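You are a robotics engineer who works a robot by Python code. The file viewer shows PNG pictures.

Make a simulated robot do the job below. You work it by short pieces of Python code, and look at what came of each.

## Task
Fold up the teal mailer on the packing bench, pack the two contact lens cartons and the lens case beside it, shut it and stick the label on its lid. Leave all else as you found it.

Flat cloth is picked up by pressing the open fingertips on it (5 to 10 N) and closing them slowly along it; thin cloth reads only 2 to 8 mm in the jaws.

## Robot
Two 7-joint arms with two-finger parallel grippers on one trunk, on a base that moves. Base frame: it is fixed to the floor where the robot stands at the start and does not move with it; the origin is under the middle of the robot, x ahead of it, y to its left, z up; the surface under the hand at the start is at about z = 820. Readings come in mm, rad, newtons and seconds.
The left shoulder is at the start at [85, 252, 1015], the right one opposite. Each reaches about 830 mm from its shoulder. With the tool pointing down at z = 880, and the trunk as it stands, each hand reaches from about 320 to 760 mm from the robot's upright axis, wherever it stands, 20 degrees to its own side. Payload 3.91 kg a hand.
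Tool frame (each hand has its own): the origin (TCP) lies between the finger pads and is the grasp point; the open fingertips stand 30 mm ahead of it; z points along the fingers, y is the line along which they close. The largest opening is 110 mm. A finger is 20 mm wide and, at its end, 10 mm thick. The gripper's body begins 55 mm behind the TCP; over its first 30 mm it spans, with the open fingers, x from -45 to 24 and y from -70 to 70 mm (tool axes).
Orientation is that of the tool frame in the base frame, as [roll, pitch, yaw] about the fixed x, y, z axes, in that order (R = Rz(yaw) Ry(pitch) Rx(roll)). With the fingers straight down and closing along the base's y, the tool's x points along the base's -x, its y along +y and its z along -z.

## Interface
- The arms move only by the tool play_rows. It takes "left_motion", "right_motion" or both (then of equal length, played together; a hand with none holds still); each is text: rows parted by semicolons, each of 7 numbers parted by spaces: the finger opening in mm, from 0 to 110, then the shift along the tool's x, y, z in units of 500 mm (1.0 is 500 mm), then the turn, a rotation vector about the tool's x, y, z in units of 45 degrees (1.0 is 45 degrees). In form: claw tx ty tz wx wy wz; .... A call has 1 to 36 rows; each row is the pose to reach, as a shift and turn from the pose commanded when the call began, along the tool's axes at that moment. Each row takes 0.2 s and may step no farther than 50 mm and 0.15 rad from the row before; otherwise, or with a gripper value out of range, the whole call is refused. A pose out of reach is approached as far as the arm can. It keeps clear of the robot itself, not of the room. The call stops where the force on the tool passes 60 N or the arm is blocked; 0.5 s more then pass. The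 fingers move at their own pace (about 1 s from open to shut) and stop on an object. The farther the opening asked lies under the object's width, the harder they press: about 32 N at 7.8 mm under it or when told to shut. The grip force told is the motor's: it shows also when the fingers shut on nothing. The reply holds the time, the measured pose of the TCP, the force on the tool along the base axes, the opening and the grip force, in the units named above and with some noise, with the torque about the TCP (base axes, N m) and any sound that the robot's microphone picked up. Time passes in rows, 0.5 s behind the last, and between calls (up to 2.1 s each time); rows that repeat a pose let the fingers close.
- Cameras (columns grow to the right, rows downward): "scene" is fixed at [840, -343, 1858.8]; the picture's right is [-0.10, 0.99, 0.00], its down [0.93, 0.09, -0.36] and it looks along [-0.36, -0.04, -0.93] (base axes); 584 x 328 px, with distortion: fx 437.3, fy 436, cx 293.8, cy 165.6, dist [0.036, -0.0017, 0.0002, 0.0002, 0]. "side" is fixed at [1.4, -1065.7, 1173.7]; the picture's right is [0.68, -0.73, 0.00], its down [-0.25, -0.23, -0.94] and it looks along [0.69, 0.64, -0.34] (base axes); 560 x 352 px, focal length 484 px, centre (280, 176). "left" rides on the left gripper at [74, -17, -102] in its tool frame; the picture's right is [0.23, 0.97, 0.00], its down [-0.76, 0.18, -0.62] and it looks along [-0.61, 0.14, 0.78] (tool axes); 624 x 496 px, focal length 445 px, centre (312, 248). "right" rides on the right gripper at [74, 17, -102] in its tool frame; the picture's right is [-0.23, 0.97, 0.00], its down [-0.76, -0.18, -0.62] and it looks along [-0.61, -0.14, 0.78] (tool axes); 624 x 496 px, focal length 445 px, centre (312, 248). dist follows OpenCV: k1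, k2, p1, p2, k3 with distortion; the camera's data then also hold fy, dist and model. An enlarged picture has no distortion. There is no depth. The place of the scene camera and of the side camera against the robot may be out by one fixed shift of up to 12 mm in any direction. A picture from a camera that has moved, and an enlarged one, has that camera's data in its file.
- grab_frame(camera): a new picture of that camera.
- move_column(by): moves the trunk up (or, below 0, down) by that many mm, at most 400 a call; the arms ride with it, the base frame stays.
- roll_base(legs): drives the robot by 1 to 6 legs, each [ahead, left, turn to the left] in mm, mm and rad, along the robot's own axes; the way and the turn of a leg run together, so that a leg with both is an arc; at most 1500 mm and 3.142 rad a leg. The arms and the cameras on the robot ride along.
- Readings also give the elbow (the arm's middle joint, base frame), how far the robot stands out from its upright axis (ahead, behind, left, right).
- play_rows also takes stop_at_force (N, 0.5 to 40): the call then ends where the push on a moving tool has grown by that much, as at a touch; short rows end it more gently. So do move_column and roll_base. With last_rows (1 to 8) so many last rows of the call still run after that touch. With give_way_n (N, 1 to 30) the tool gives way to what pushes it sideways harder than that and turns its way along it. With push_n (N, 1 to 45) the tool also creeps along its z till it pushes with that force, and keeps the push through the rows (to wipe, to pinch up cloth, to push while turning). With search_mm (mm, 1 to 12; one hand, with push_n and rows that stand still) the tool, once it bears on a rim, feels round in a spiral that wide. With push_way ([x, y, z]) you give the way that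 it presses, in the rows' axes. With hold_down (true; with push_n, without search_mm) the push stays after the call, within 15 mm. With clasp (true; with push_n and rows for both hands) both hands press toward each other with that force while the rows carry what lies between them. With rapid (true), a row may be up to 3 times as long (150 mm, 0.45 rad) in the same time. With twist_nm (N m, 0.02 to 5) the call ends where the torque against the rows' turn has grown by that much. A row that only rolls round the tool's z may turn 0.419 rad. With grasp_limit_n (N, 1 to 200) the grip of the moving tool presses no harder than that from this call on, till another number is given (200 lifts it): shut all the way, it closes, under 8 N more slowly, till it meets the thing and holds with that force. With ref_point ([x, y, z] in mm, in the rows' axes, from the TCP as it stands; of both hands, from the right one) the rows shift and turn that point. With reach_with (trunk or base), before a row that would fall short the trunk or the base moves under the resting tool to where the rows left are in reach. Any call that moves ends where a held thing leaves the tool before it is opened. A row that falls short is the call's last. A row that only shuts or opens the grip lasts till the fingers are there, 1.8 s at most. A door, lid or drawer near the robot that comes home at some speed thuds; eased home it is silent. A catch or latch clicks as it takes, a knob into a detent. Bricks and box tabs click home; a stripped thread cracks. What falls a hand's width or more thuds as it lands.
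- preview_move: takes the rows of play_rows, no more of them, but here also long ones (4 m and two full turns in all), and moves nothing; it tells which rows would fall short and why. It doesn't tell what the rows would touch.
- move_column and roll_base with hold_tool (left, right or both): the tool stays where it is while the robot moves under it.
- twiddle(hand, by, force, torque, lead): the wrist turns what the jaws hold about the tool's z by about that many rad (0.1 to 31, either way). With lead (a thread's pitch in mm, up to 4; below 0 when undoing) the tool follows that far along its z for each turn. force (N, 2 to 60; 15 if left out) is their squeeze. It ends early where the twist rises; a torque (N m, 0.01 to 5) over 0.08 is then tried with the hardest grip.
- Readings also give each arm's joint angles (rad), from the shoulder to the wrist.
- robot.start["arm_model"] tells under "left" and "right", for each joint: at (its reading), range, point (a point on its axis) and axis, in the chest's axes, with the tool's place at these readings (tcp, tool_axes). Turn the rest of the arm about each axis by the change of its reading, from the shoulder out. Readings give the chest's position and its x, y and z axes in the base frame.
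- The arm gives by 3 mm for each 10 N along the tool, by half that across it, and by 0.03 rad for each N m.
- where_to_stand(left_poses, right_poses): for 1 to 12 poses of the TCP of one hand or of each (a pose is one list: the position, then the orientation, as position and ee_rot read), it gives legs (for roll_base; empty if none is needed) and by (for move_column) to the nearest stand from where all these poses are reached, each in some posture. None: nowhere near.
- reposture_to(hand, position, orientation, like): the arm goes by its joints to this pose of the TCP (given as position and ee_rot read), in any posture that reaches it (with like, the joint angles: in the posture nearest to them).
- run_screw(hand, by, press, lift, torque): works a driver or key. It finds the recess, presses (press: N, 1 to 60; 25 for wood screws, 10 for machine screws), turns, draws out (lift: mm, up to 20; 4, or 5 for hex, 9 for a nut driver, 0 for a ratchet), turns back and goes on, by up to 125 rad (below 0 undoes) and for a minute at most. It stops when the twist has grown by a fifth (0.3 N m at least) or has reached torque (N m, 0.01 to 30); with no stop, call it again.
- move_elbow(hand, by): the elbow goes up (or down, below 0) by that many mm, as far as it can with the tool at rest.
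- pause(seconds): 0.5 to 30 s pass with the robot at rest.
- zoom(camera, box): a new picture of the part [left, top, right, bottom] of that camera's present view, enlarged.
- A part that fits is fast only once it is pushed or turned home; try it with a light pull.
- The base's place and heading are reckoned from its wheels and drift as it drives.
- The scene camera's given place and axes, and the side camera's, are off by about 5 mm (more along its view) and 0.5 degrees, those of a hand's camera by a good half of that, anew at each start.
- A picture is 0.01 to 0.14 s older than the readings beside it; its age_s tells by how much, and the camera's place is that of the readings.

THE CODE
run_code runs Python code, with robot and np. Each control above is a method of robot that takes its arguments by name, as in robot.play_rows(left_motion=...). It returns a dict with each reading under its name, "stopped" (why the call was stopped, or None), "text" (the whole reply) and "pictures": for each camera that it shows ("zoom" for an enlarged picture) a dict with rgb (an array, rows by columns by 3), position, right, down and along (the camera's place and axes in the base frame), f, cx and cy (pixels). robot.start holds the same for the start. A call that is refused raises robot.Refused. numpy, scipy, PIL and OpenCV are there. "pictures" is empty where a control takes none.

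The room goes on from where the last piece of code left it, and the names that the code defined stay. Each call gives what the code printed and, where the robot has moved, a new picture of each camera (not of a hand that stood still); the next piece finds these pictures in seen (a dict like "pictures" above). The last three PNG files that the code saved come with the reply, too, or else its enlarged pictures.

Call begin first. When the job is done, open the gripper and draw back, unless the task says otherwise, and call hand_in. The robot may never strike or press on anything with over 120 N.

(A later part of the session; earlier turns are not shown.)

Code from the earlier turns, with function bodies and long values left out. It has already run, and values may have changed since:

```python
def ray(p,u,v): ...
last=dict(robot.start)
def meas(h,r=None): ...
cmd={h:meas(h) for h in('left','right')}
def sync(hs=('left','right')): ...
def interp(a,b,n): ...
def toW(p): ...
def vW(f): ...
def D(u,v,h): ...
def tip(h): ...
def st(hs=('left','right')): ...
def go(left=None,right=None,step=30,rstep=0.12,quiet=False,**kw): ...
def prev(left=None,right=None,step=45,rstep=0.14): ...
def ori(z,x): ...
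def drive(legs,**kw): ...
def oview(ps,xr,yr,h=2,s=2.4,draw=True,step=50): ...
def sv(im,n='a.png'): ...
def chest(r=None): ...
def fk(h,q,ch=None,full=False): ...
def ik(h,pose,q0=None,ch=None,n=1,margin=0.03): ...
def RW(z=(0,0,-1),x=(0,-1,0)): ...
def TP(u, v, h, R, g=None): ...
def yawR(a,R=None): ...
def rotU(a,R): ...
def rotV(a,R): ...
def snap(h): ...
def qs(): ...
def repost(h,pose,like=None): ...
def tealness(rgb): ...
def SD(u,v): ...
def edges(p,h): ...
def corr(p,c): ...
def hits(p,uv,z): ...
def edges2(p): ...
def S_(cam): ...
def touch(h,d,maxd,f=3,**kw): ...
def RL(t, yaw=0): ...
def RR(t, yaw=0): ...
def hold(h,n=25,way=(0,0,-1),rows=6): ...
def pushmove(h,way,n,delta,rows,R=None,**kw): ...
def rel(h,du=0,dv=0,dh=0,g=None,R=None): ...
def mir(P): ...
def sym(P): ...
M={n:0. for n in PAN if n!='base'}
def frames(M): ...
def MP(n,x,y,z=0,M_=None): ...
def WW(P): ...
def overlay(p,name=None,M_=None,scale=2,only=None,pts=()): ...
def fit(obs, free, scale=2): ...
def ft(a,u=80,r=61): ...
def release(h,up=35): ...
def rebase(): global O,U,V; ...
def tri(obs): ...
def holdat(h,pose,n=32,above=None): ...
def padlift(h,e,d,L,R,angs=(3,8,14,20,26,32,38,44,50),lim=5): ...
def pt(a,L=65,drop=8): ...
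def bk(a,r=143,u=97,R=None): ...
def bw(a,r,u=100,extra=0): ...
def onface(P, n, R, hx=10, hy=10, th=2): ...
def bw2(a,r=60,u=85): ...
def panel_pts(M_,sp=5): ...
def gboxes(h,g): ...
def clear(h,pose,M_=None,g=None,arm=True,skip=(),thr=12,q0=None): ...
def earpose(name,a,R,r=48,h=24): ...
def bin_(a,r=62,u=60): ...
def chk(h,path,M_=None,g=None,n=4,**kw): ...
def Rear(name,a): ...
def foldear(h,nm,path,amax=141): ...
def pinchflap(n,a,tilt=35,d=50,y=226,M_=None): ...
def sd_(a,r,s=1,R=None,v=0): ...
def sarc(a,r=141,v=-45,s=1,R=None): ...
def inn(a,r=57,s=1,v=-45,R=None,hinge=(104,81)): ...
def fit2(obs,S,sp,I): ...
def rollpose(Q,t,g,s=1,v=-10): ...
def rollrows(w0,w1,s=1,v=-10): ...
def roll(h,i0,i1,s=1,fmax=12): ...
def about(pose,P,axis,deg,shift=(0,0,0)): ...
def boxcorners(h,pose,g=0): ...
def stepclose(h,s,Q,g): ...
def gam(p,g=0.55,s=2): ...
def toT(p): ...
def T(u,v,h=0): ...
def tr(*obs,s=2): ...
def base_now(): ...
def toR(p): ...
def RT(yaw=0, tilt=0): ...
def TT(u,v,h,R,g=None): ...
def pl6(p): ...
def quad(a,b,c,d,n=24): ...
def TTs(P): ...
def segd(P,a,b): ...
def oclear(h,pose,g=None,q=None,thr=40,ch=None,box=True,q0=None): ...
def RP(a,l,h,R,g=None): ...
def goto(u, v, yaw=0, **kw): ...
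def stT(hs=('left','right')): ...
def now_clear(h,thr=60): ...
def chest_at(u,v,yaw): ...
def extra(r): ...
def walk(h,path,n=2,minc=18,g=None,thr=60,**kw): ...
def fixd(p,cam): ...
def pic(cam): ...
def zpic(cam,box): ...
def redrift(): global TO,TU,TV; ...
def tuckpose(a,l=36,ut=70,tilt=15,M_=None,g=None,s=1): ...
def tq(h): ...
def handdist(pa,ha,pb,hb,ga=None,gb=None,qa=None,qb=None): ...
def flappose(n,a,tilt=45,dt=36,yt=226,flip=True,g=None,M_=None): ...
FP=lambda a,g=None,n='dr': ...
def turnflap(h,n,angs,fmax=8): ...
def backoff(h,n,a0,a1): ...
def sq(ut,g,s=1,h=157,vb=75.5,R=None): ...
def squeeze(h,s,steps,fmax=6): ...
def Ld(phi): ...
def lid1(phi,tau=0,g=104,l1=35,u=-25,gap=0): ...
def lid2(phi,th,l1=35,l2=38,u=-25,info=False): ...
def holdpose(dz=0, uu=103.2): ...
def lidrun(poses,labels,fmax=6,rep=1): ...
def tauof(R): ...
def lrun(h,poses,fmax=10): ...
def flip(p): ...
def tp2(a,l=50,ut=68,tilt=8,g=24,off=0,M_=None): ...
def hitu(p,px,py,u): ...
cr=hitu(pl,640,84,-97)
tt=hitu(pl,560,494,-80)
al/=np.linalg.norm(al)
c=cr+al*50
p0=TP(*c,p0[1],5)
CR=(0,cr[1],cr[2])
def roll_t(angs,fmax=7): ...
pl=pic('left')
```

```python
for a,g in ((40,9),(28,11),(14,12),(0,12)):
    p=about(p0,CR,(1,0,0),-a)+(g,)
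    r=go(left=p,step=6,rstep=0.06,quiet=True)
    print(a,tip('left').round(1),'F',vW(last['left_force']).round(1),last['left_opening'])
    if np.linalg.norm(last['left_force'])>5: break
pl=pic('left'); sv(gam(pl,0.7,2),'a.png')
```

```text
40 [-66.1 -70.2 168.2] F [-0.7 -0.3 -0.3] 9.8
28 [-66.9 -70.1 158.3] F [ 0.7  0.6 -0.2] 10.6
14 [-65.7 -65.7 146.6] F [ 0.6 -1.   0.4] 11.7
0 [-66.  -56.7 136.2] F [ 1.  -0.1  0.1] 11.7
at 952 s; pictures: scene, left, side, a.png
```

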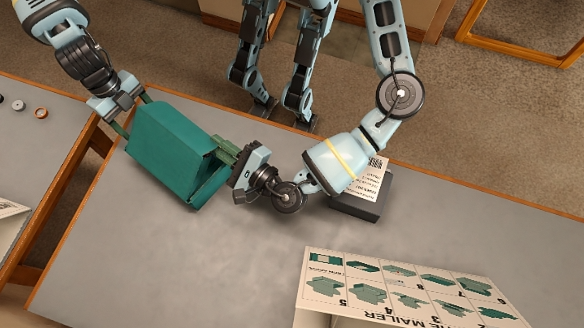

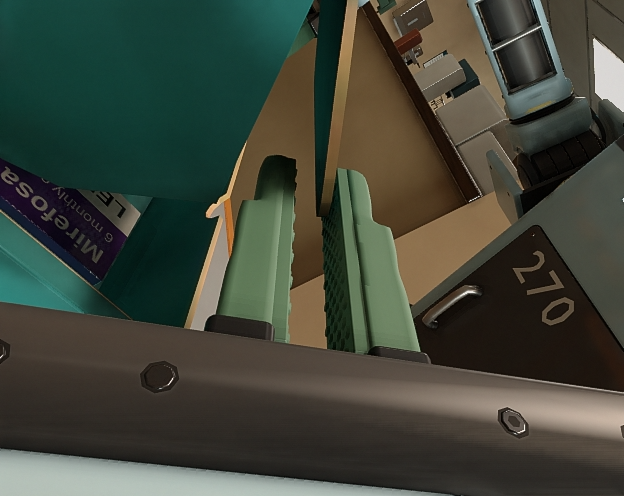

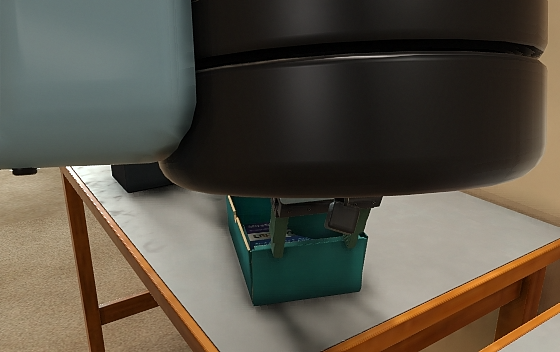

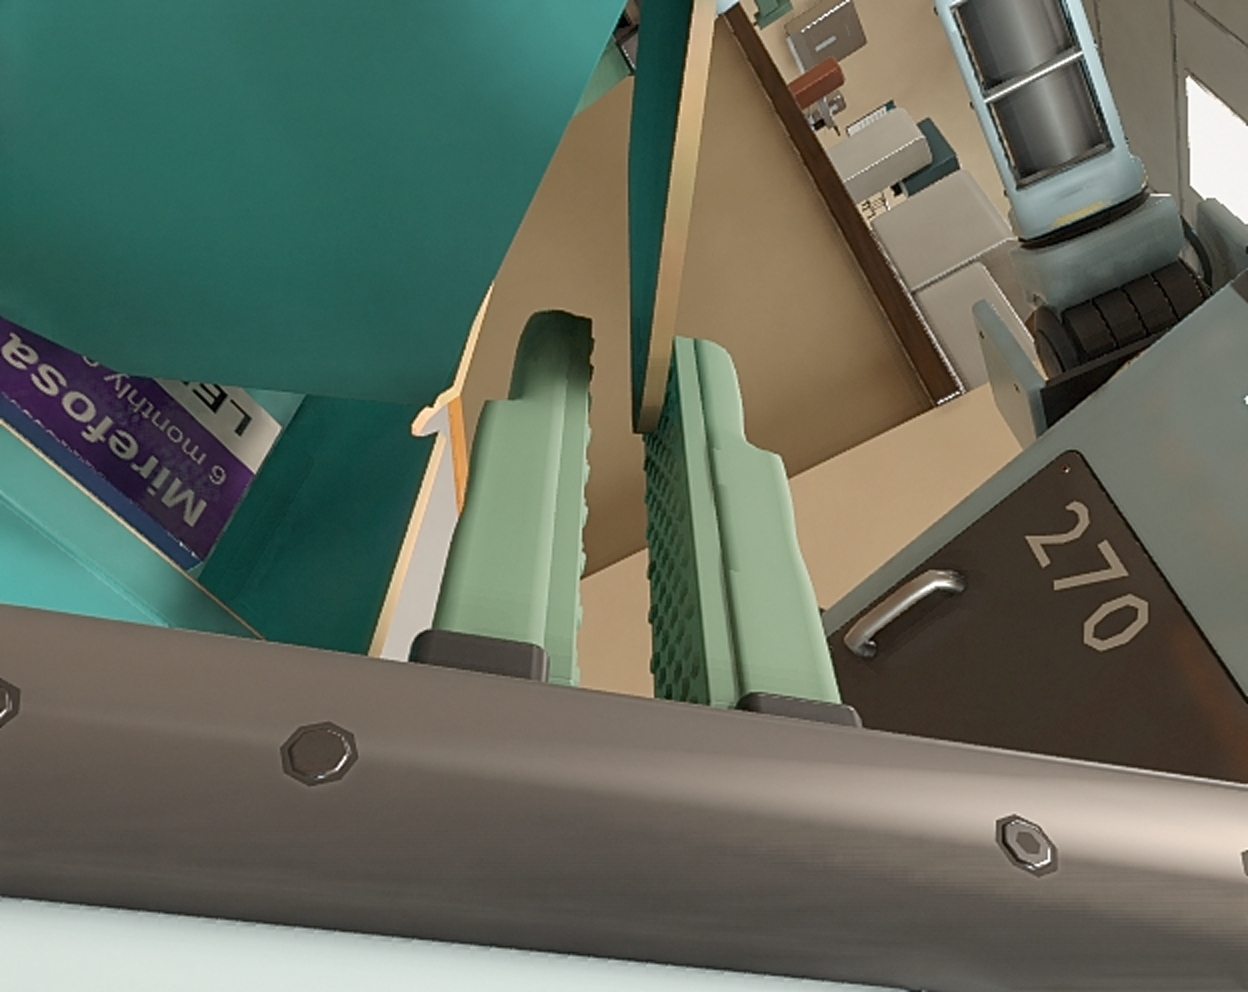

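```python
tt2=hitu(pl,643,433,-80); e2=hitu(pl,702,5,-92.5); print(tt2.round(1),e2.round(1))
al2=(tt2-e2)*[0,1,1]; al2/=np.linalg.norm(al2); cr2=tt2-al2*67.6; print('crease',cr2.round(1),np.degrees(np.arctan2(-al2[1],al2[2])))
c=cr2+al2*45; c[0]=-66
psi=np.degrees(np.arctan2(-al2[1],al2[2]))
def tpsi(c,psi,g,tilt=2):
    a=np.radians(psi); along=np.array([0,-np.sin(a),np.cos(a)]); out=np.array([-1,0,0.]); tl=np.radians(tilt)
    z=-out*np.cos(tl)-along*np.sin(tl); x=-out*np.sin(tl)+along*np.cos(tl)
    return TP(*c,RW(z,-x),g)
lrun('left',[tpsi(c,psi,12)],fmax=5)
pl=pic('left'); sv(gam(pl,0.7,2),'a.png')
```

```text
[-80.  -61.5 137. ] [-92.5 -11.2 174.7]
crease [-80.   -7.4 177.5] 126.81615491775965
[-65.2 -46.6 150.7] tau 131.1 F [ 0.7  0.3 -0.1] 11.7 [ 1.68  0.72 -1.6   1.22 -0.02  1.25 -0.98] | other [ 0.5  0.2 12.7]
at 953 s; pictures: scene, left, side, a.png
```

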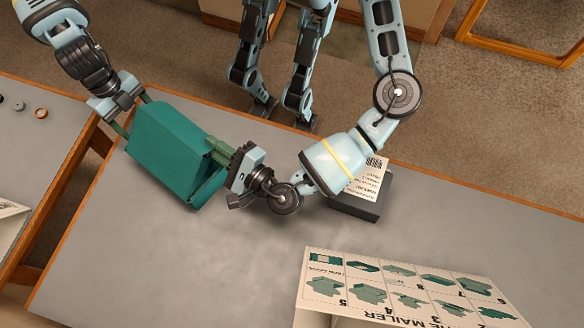

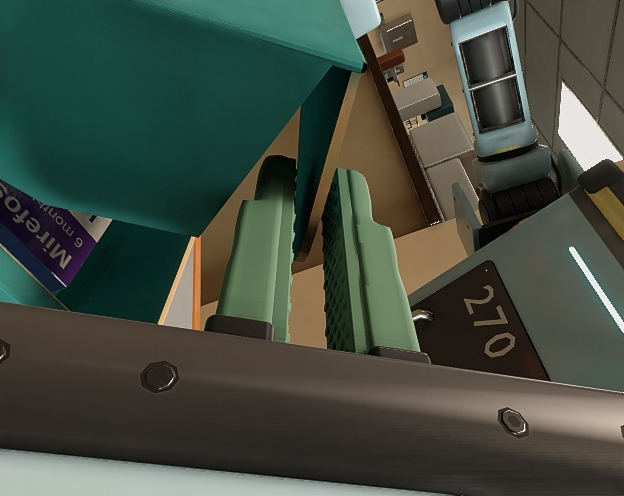

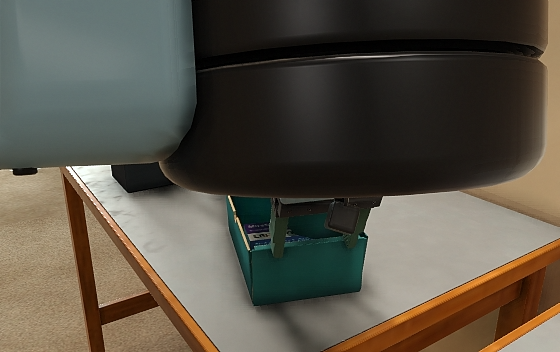

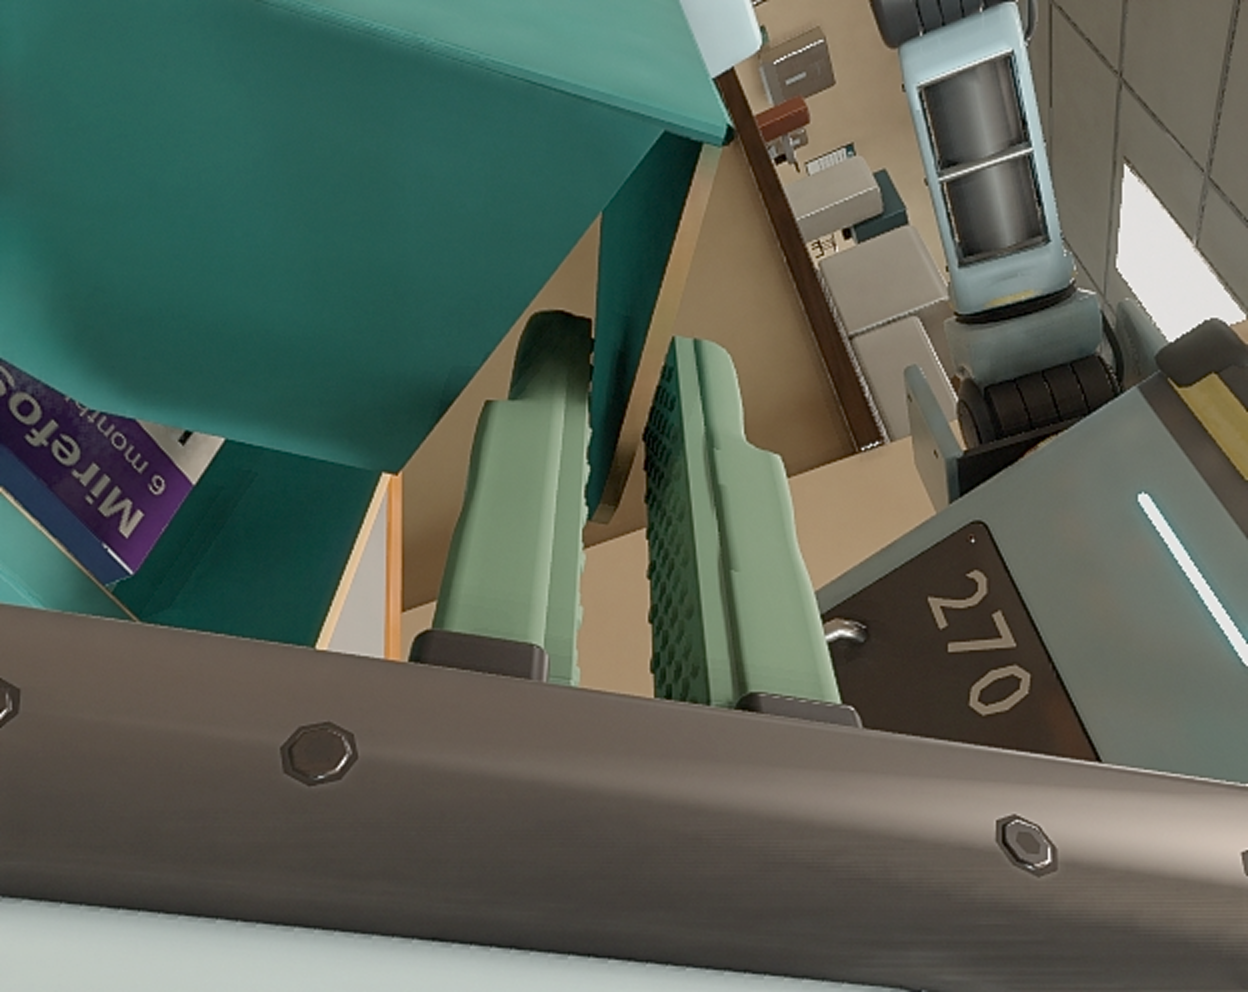

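```python
cr=hitu(pl,711,142,-92.5); tt=hitu(pl,601,520,-80); al=(tt-cr)*[0,1,1]; print(cr.round(1),tt.round(1),np.linalg.norm(al).round(1)); al/=np.linalg.norm(al)
psi=np.degrees(np.arctan2(-al[1],al[2])); print(psi)
c=cr+al*45; c[0]=-66
p0=tpsi(c,psi,10); CR=(0,cr[1],cr[2])
lrun('left',[p0,p0[:2]+(0,),p0[:2]+(0,)],fmax=8); st()
def roll_t(angs,fmax=9):
    for a in angs:
        p=about(p0,CR,(1,0,0),-a)+(0,)
        r=go(left=p,step=6,rstep=0.06,quiet=True)
        print(a,tip('left').round(1),'F',vW(last['left_force']).round(1),'T',vW(last['left_ft_torque']).round(2),last['left_opening'],last['left_finger_force'],'| hold',vW(last['right_force']).round(1))
        if r['stopped'] or np.linalg.norm(last['left_force'])>fmax: return False
    return True
if np.linalg.norm(last['left_force'])<6: roll_t([10,20,30,40])
```

```text
[-92.5 -10.1 178.1] [-80.  -64.7 139. ] 67.1
125.6485607657594
[-64.8 -49.6 151.7] tau 124.5 F [-0.4  1.4 -0.1] 9.4 [ 1.68  0.74 -1.6   1.25 -0.02  1.24 -0.96] | other [ 0.5 -0.5 13.6]
[-64.8 -48.9 151. ] tau 130.2 F [-0.4 -0.3 -1. ] 2.1 [ 1.68  0.73 -1.6   1.24 -0.02  1.24 -0.96] | other [ 1.4 -0.4 13.2]
[-64.7 -49.  151.1] tau 130.2 F [ 1.3  0.8 -0.1] 2.1 [ 1.68  0.73 -1.6   1.24 -0.02  1.24 -0.96] | other [ 1.1 -0.4 13.2]
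l tip [-64.7 -49.  151.1] F [ 1.3  0.8 -0.1] open 2.1 gf 32.1 err 2.5 0.008
r tip [112.3   0.8  74.6] F [ 1.1 -0.4 13.2] open 79.6 gf 0.0 err 8.4 0.013
10 [-64.2 -51.6 159.3] F [ 1.1  0.9 -1. ] T [-0.05 -0.17 -0.04] 2.0 32.6 | hold [-0.2 -0.3 12.7]
20 [-63.9 -56.1 166.3] F [-0.6  1.  -1. ] T [ 0.05 -0.06  0.  ] 2.0 31.4 | hold [ 0.6 -0.2 12.5]
30 [-64.7 -57.8 175.8] F [1.  0.3 1.2] T [ 0.1  -0.08  0.03] 2.3 32.4 | hold [ 0.4  0.  12.6]
40 [-64.4 -57.2 183.8] F [ 1.3 -1.1  3.5] T [0.27 0.08 0.05] 2.3 32.0 | hold [ 0.5  0.9 13.3]
at 958 s; pictures: scene, left, side
```

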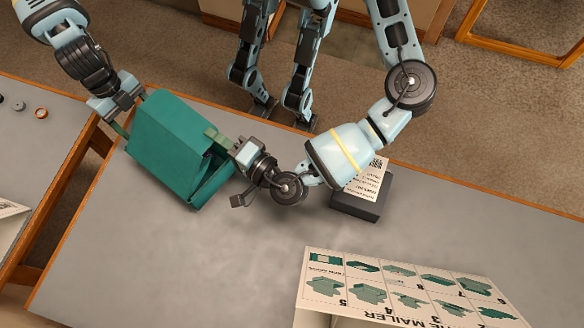

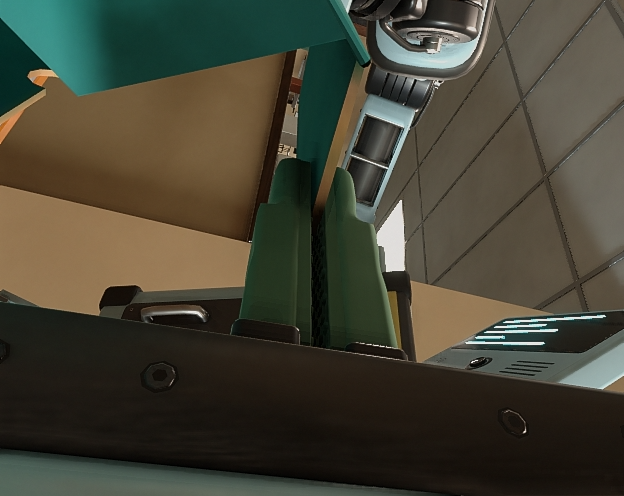

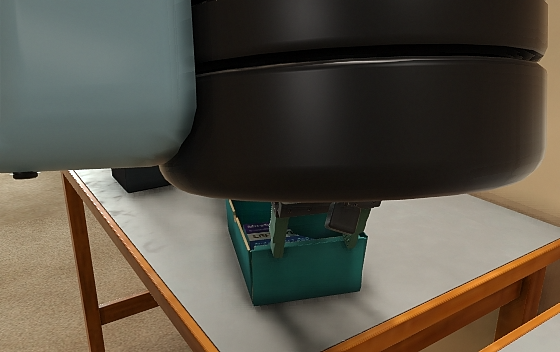

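```python
def roll_t(angs,fmax=9,sh=0,g=0):
    for a in angs:
        p=about(p0,CR,(1,0,0),-a,shift=(0,-0.62*sh,0.78*sh))+(g,)
        r=go(left=[p,p,p],step=6,rstep=0.06,quiet=True)
        F=vW(last['left_force']); Tq=vW(last['left_ft_torque']); rr=(toW(meas('left')[0])-np.array(CR))/1000
        print(a,tip('left').round(1),'F',F.round(1),'M about crease',round(Tq[0]+rr[1]*F[2]-rr[2]*F[1],3),last['left_opening'],'| hold',vW(last['right_force']).round(1))
        if r['stopped'] or np.linalg.norm(last['left_force'])>fmax: return False
    return True
if roll_t([48,56,64,68],sh=1.5): 
    pl=pic('left'); sv(gam(pl,0.7,2),'a.png')
    roll_t([58,48,40,34],sh=1)
```

```text
48 [-65.3 -57.8 191.2] F [-0.1  0.1  1.7] M about crease 0.062 2.3 | hold [ 1.2  2.  12.7]
56 [-65.8 -56.  195. ] F [ 1.1 -1.2  1.4] M about crease 0.135 2.3 | hold [ 0.5 -0.1 13.4]
64 [-64.3 -52.5 202.8] F [-0.  -2.1  2.6] M about crease 0.127 2.3 | hold [ 0.   1.5 13. ]
68 [-64.7 -52.1 204.8] F [ 0.6 -1.8  3.7] M about crease 0.055 2.3 | hold [ 1.3  2.2 13.4]
58 [-65.  -55.8 197.4] F [-1.2 -1.2  2.8] M about crease 0.039 2.3 | hold [ 0.2  1.  13.1]
48 [-65.1 -58.4 188.1] F [-0.6 -1.8  1.7] M about crease -0.009 2.4 | hold [ 0.7  0.4 13.2]
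40 [-65.5 -58.4 184.1] F [-0.9 -0.9  1.8] M about crease -0.078 2.4 | hold [ 0.9  0.7 11.7]
34 [-65.  -57.5 177.8] F [-0.7 -1.   0.4] M about crease 0.025 2.4 | hold [ 0.3  0.1 13.2]
at 967 s; pictures: scene, left, side, a.png
```

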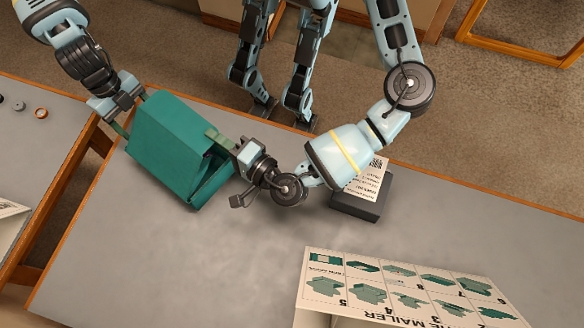

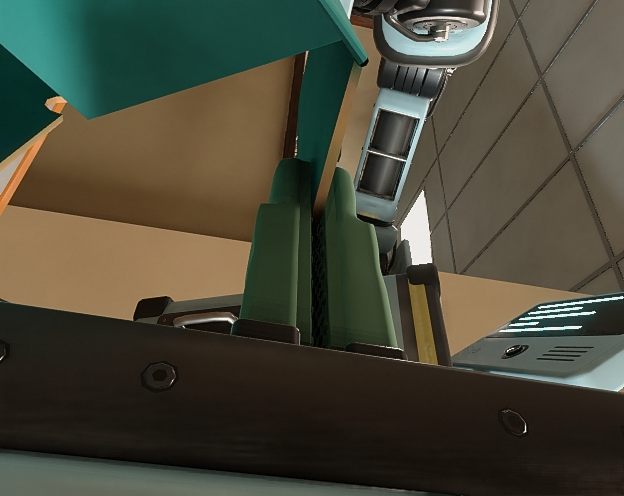

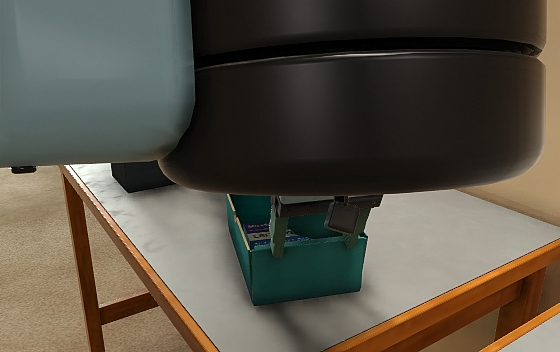

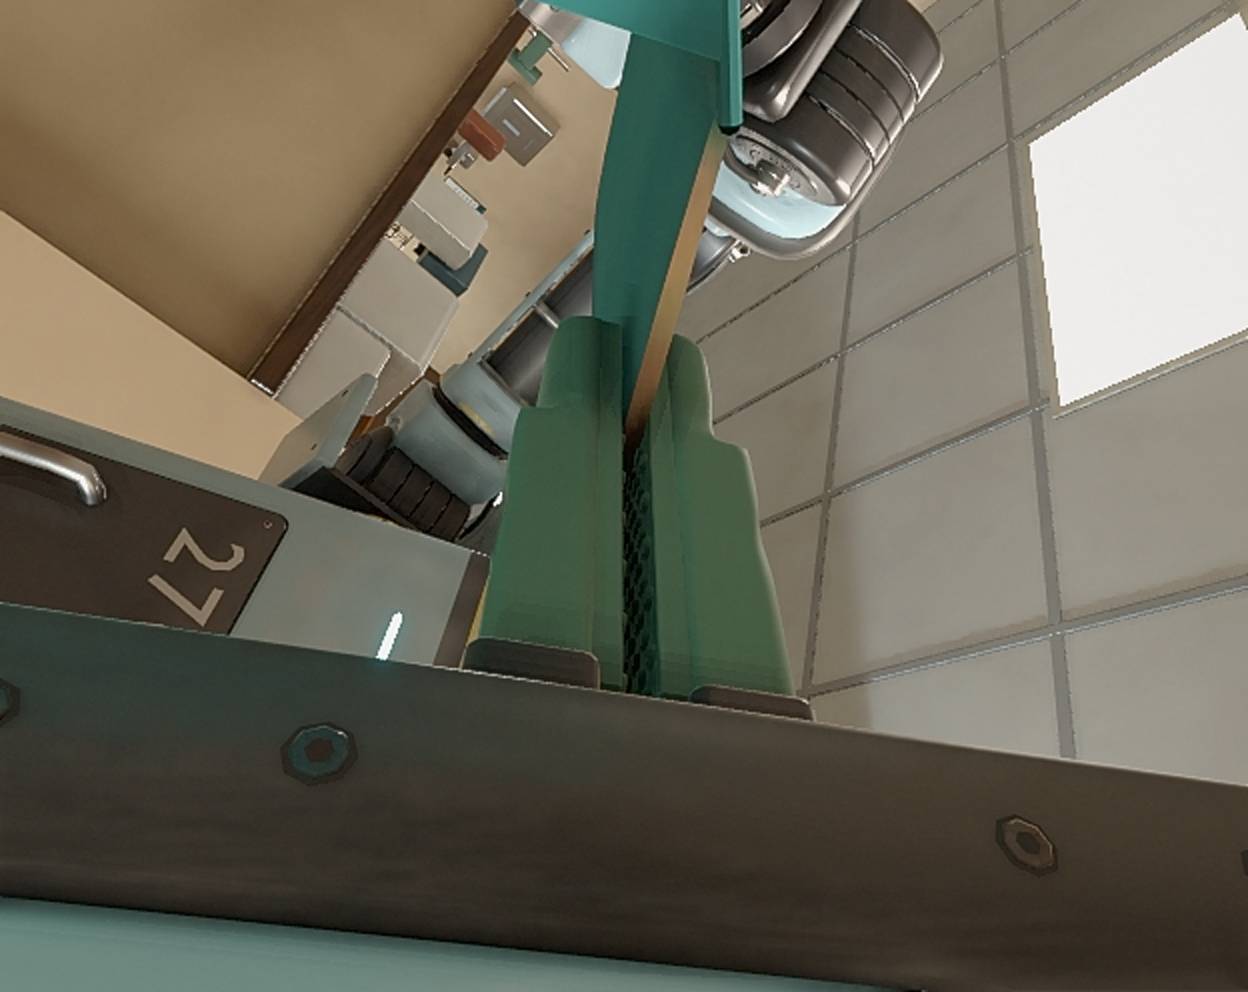

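```python
p=about(p0,CR,(1,0,0),-38)
r=go(left=[p+(14,),p+(26,),p+(26,)])
pl=pic('left'); sv(gam(pl,0.7,2),'a.png')
```

```text
l tip [-64.8 -57.7 180.6] F [1.  0.  0.3] open 26.1 gf 0.1 err 2.9 0.005
at 968 s; pictures: scene, left, side, a.png
```

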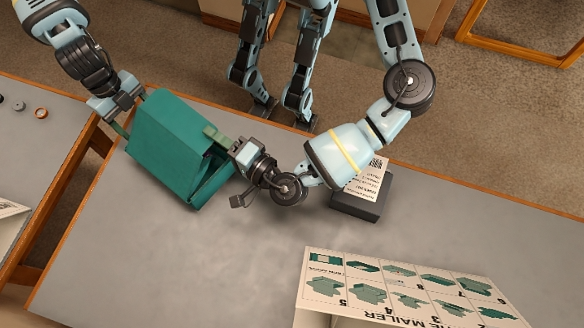

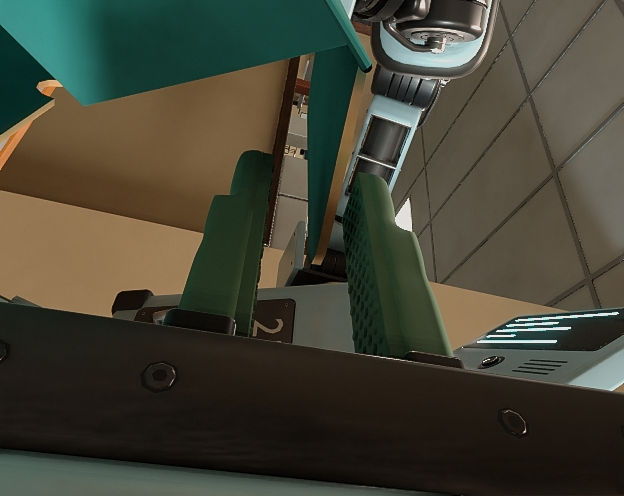

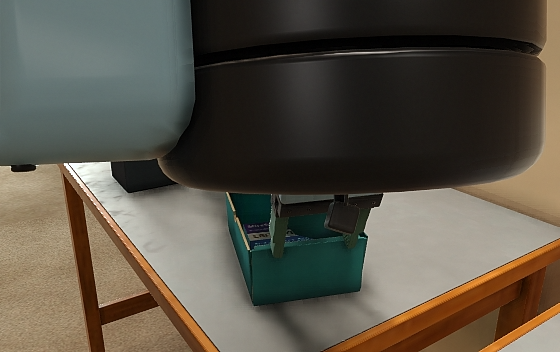

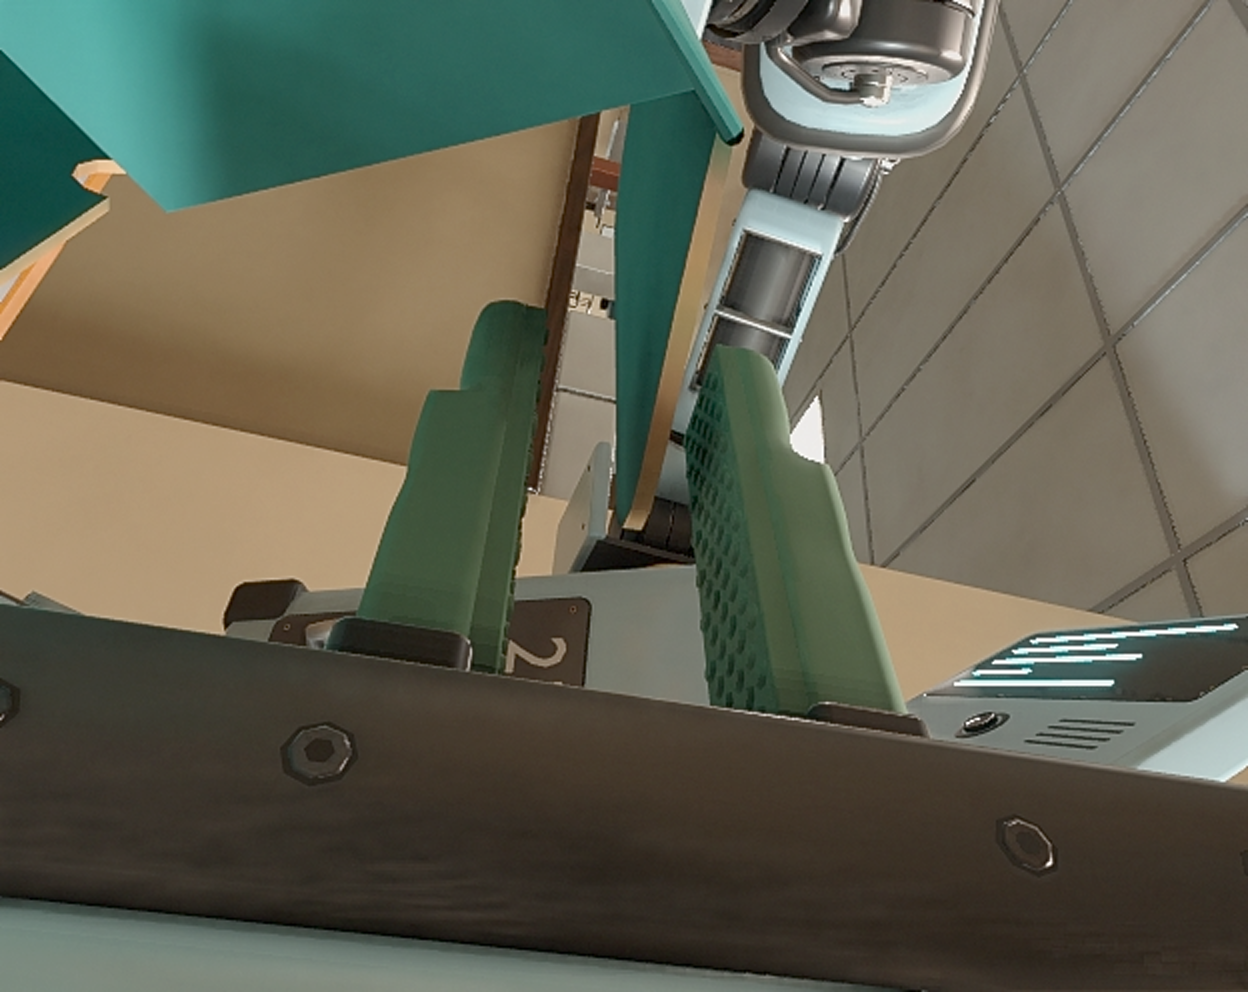

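```python
cr=hitu(pl,726,143,-92.5); tt=hitu(pl,633,528,-80); al=tt-cr; psi=np.degrees(np.arctan2(-al[1],al[2])); print(cr.round(1),psi)
M['lid']=Ld(38.5); M['tuck']=psi-38.5
sync(['left'])
lrun('left',[rel('left',-25,0,0),rel('left',-52,0,0)],fmax=4)
path=[TP(-140,-70,240,ori(D(0.75,0.1,-0.65),D(0.3,0.7,0.6)),60),TP(-90,-50,260,RL(20),104),TP(-25,-25,225,RL(0),104)]
q=np.array(last['left_joint angles']); cur=cmd['left']
for w in path:
    for p in interp(cur,w[:2],3):
        s=ik('left',p,q0=q)
        if not s: print('noIK'); continue
        q=s[0][0]; print(toW(p[0]+30*p[1][:,2]).round(),np.round(q,2),oclear('left',p+(w[2],),q=q,thr=60)[:4],handdist(p,'left',meas('right'),'right',ga=w[2],qa=q,qb=np.array(last['right_joint angles'])))
    cur=w[:2]
```

```text
[-92.5 -11.1 180.2] 83.05840091165517
[-89.1 -58.8 179.9] tau 82.6 F [-0.3 -0.2 -0.3] 26.1 [ 1.84  0.81 -1.78  1.31  0.09  1.25 -0.32] | other [ 1.1  0.7 11.6]
[-118.   -56.7  179. ] tau 80.3 F [ 0.2 -1.4  0. ] 26.1 [ 1.83  0.82 -1.77  1.24  0.08  1.33 -0.32] | other [ 0.6 -0.1 12.8]
[-123.  -64.  200.] [ 1.99  0.86 -1.79  1.31 -0.14  1.29 -0.4 ] [(40, 'tipB', 'box')] 233
[-131.  -68.  219.] [ 2.14  0.9  -1.82  1.42 -0.37  1.23 -0.46] [(50, 'tipB', 'box')] 240
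[-140.  -70.  240.] [ 2.29  0.94 -1.84  1.55 -0.6   1.16 -0.5 ] [] 250
[-122.  -65.  246.] [ 2.33  0.82 -1.83  1.5  -0.71  1.27 -0.66] [] 238
[-106.  -58.  253.] [ 2.38  0.71 -1.82  1.47 -0.82  1.35 -0.81] [] 228
[-90. -50. 260.] [ 2.42  0.6  -1.82  1.46 -0.95  1.41 -0.97] [] 206
[-68. -42. 248.] [ 2.44  0.5  -1.86  1.44 -1.01  1.41 -0.9 ] [(56, 'tipA', 'box')] 172
[-47. -33. 236.] [ 2.45  0.38 -1.89  1.41 -1.05  1.43 -0.84] [(44, 'tipA', 'box')] 130
[-25. -25. 225.] [ 2.45  0.26 -1.93  1.35 -1.09  1.45 -0.8 ] [(33, 'tipA', 'box')] 88
at 970 s; pictures: scene, left, side
```

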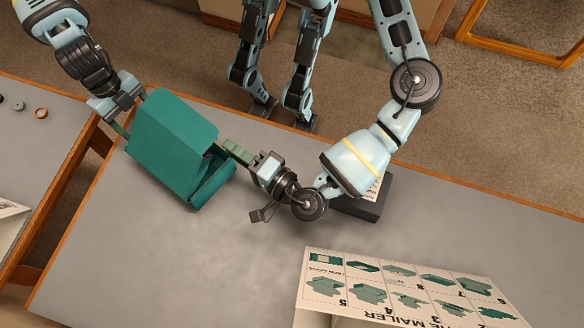

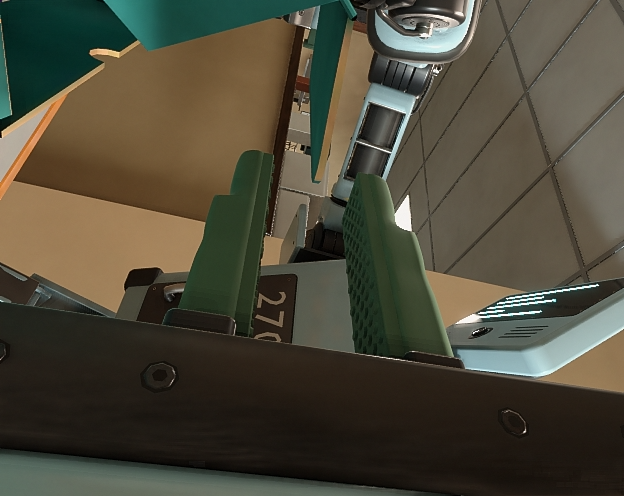

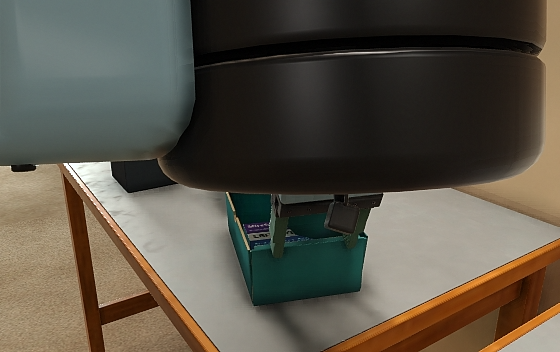

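```python
def back(p,d,g=None): return (p[0]-d*p[1][:,2],p[1],p[2] if g is None else g)
for ph,th in ((38.5,45),(47,48),(55,55),(55,80),(55,108),(62,108),(69,108)): 
    p=lid2(ph,th,info=True); s=ik('left',p[:2],q0=[2.45,0.26,-1.93,1.35,-1.09,1.45,-0.8]); 
    print('    ',np.round(s[0][0],2) if s else None, handdist(p,'left',meas('right'),'right',ga=p[2],qa=s[0][0],qb=np.array(last['right_joint angles'])))
pa=lid2(41,45)
walk('left',[TP(-140,-70,240,ori(D(0.75,0.1,-0.65),D(0.3,0.7,0.6)),60),TP(-90,-50,260,RL(20),68),back(pa,45)],n=2)
lrun('left',[back(pa,16)],fmax=4)
pl=pic('left'); overlay(pl,'a.png',only=['tuck','dl','lid','F'])
```

```text
38.5 45 g 68.6 tau -28.0 P2 [-47.9 189.3] tuck tip [-77.6 192.7]
     [ 2.16 -0.13 -2.01  0.46 -0.92  1.97 -1.21] 77
47 48 g 67.9 tau -18.0 P2 [-63.1 168.2] tuck tip [-92.8 165.6]
     [ 2.26  0.11 -1.98  1.01 -0.97  1.66 -0.97] 71
55 55 g 66.2 tau -6.3 P2 [-73.4 143.8] tuck tip [-101.4  133.6]
     [ 2.32  0.24 -1.99  1.36 -1.11  1.4  -0.79] 65
55 80 g 58.2 tau 6.9 P2 [-65.3 129.5] tuck tip [-86.4 108.4]
     [ 2.39  0.32 -2.04  1.6  -1.3   1.16 -0.61] 65
55 108 g 46.0 tau 22.0 P2 [-50.2 119.3] tuck tip [-58.9  90.8]
     [ 2.46  0.35 -2.15  1.82 -1.63  0.95 -0.31] 69
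62 108 g 46.0 tau 29.0 P2 [-54.4 103.9] tuck tip [-59.5  74.5]
     [ 2.48  0.35 -2.21  1.93 -1.88  0.88 -0.06] 72
69 108 g 46.0 tau 36.0 P2 [-56.6  88.1] tuck tip [-58.2  58.3]
     [ 2.45  0.35 -2.26  2.03 -2.17  0.9   0.18] 74
[-335.  162.  209.] elbow [-681.  -33.  340.] [-0.2 -1.  -0.2] [(43, 'tipB', 'box')]
[-350.  164.  239.] elbow [-694.  -52.  385.] [ 0.3 -0.1  0.4] []
[-324.  163.  249.] elbow [-650.  -21.  414.] [-0.3  0.1 -0.5] []
[-297.  164.  261.] elbow [-601.   -5.  447.] [ 0.3 -0.8  0.8] []
[-258.  180.  232.] elbow [-501.   19.  435.] [ 1.1  0.9 -0.8] [(44, 'tipB', 'box')]
  >> ['left hand out of reach, approached as far as the arm can: row 3 (row 3: joint 6 at its end (1 is at the shoulder); short by 5.0 mm and 0.017 rad)']
[-222.  188.  211.] elbow [-342.    8.  383.] [ 0.2  0.6 -0.9] [(38, 'tipA', 'box')]
[-27.1 -16.  184.7] tau -24.4 F [ 0.  -0.4 -0.4] 68.3 [ 2.2  -0.04 -1.95  0.63 -0.94  1.89 -1.13] | other [ 0.6  0.5 11.5]
at 979 s; pictures: scene, left, side, a.png
```

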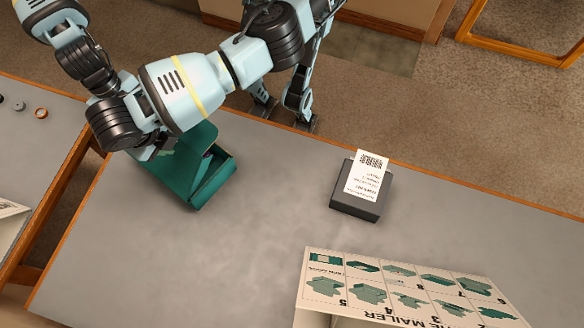

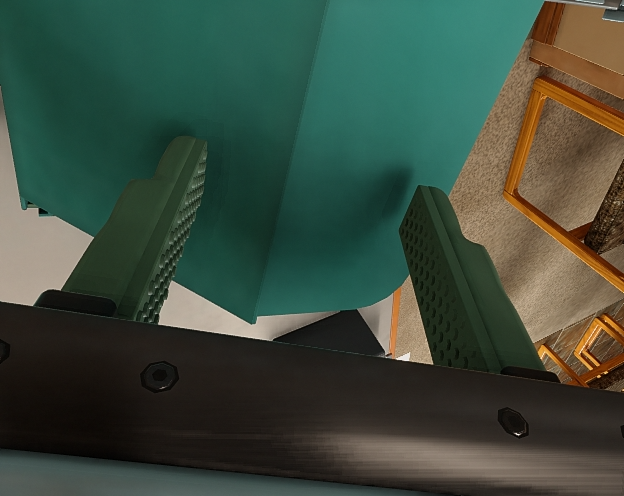

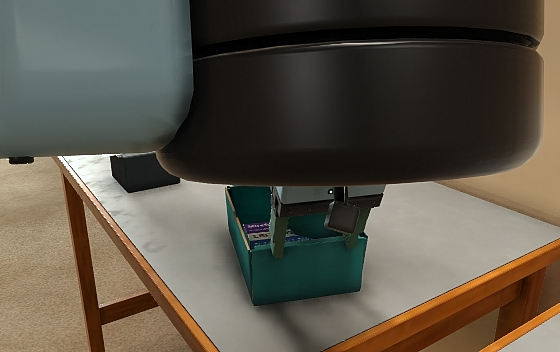

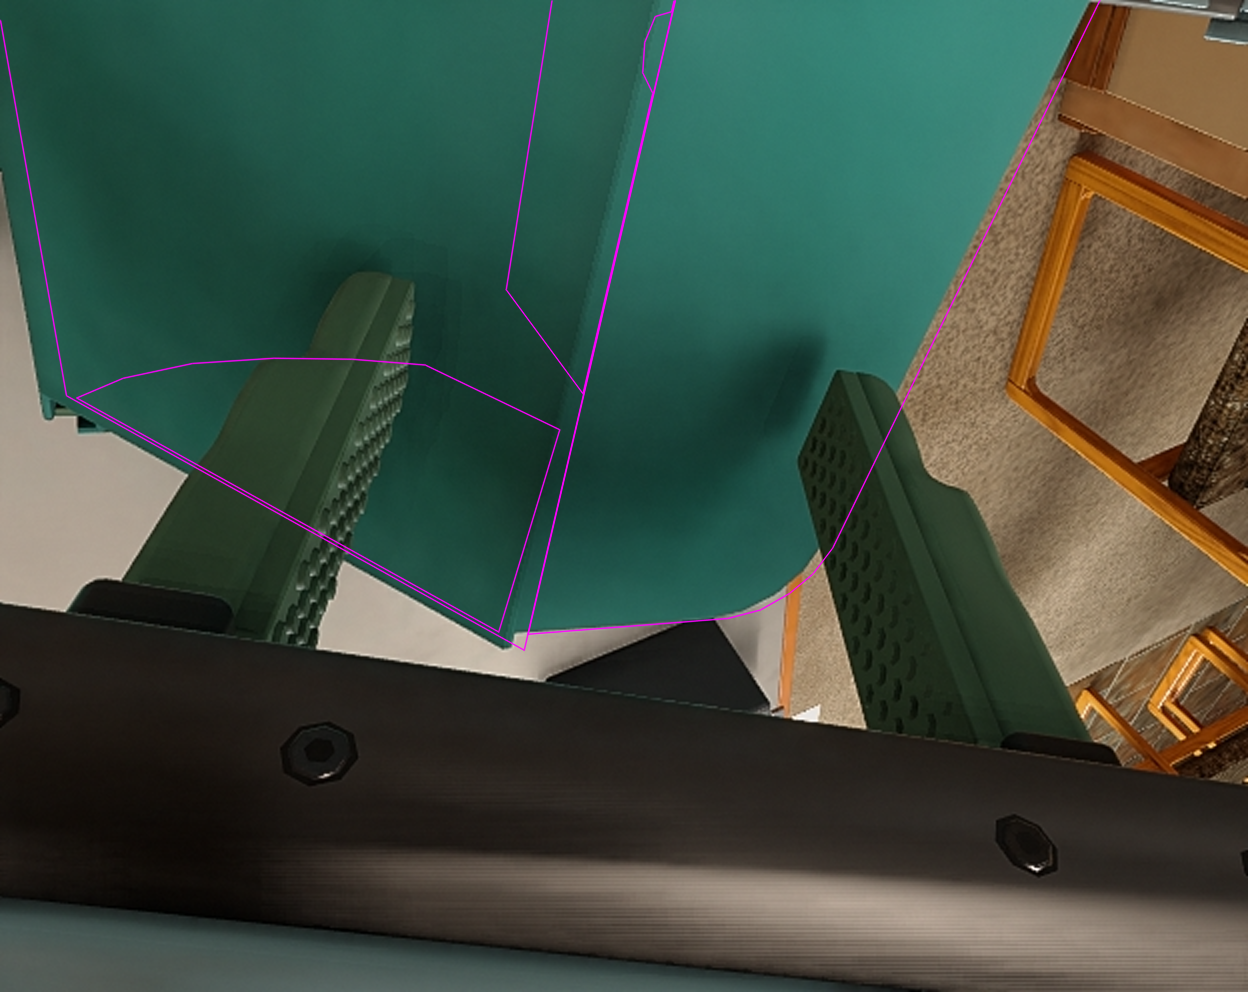

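```python
M['B']=86.2; M['lid']=Ld(38.5)
seq=[(41,45),(47,48),(52,52),(55,58),(55,70),(55,82),(55,94),(55,102)]
lidrun([lid2(*s) for s in seq],seq,fmax=7,rep=1)
pl=pic('left'); M.update(lid=Ld(55),tuck=98); overlay(pl,'a.png',only=['tuck','dl','lid','F'])
```

```text
(41, 45) [-29.  -19.3 168.9] F [ 0.8  0.  -0.2] 68.2 0.3 hold [-0.6 -0.  12. ] [112.1   2.1  74.2]
(47, 48) [-27.8 -29.6 157.5] F [-0.2 -0.5  0.5] 68.2 0.3 hold [ 0.2  0.  11.1] [112.1   2.1  74.2]
(52, 52) [-26.9 -34.6 146.2] F [-0.5 -0.3  0.4] 67.5 0.0 hold [-0.2  0.3 12. ] [112.1   2.1  74.2]
(55, 58) [-26.5 -39.7 139.8] F [0.8 0.  0.5] 65.7 0.2 hold [ 1.1  0.2 10.9] [112.2   2.   74.2]
(55, 70) [-27.4 -37.7 135.9] F [ 1.8 -1.1  1.4] 61.6 0.6 hold [-0.4  0.1 11.3] [112.2   2.   74.2]
(55, 82) [-26.2 -35.1 135.1] F [-0.4 -2.9  2.3] 58.0 1.5 hold [ 0.   0.4 10.9] [112.1   2.1  74.2]
(55, 94) [-25.2 -30.9 130. ] F [-0.8 -3.2  2.2] 53.4 1.3 hold [ 0.9  1.1 11.1] [112.5   2.2  74. ]
(55, 102) [-26.1 -29.9 131.2] F [-0.6 -3.5  1.8] 48.7 0.6 hold [1.1 0.7 9.9] [112.2   2.7  72.9]
at 987 s; pictures: scene, left, side, a.png
```

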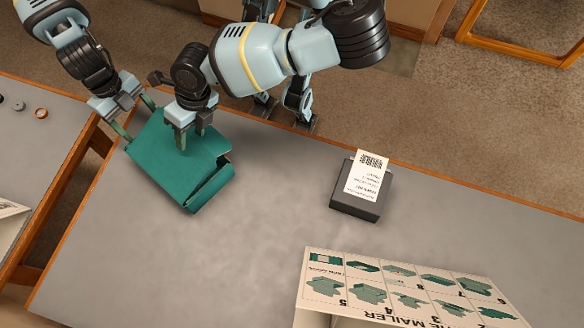

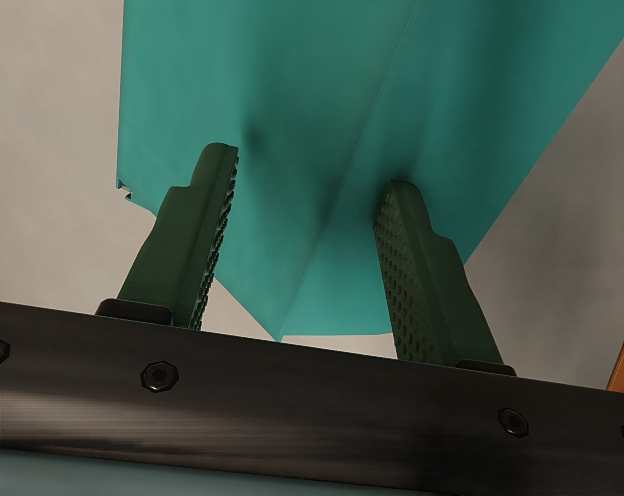

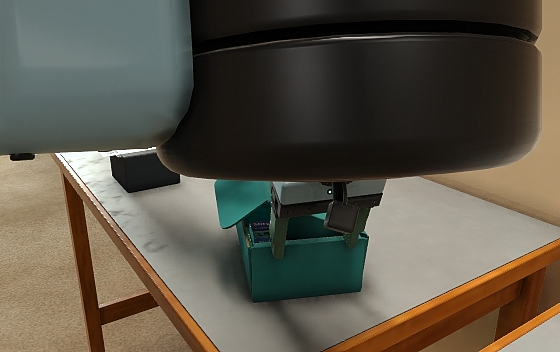

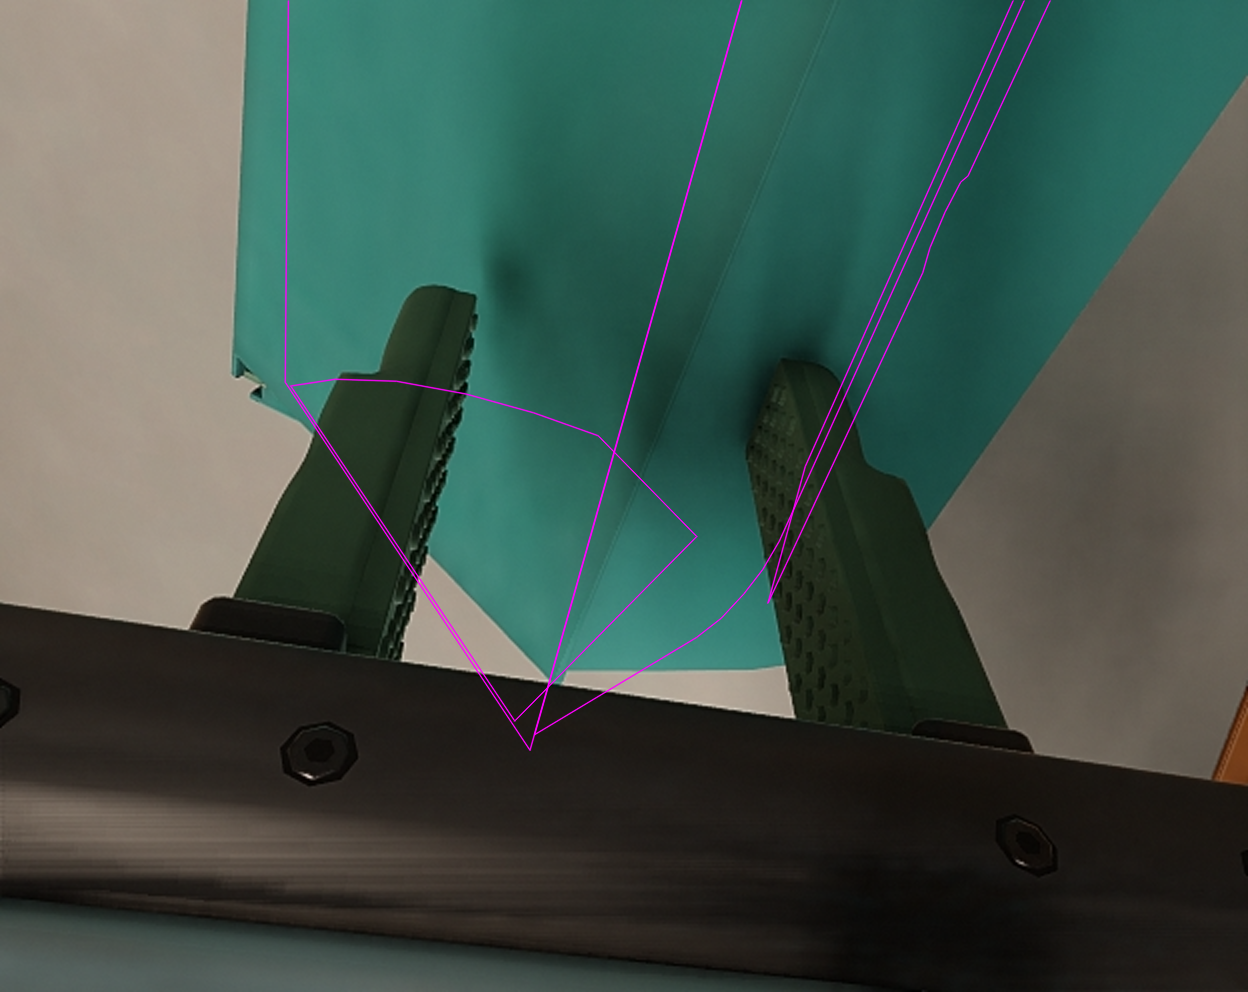

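```python
pc=zpic('scene',[70,60,300,230]); pr=pic('right'); ps=zpic('side',[190,160,400,310])
M.update(lid=Ld(66),tuck=60)
overlay(pc,'a.png',only=['tuck','lid','Sl','Sr','B']); overlay(pr,'b.png',only=['Sr','spr','dr','lid','tuck']); overlay(ps,'c.png',only=['Sr','F','dr','lid','tuck'])
st()
```

```text
l tip [-26.1 -29.9 131.2] F [-0.6 -3.5  1.8] open 48.7 gf 0.6 err 3.2 0.026
r tip [112.2   2.7  72.9] F [1.1 0.7 9.9] open 79.6 gf 0.0 err 6.8 0.020
at 987 s; pictures: a.png, b.png, c.png
```

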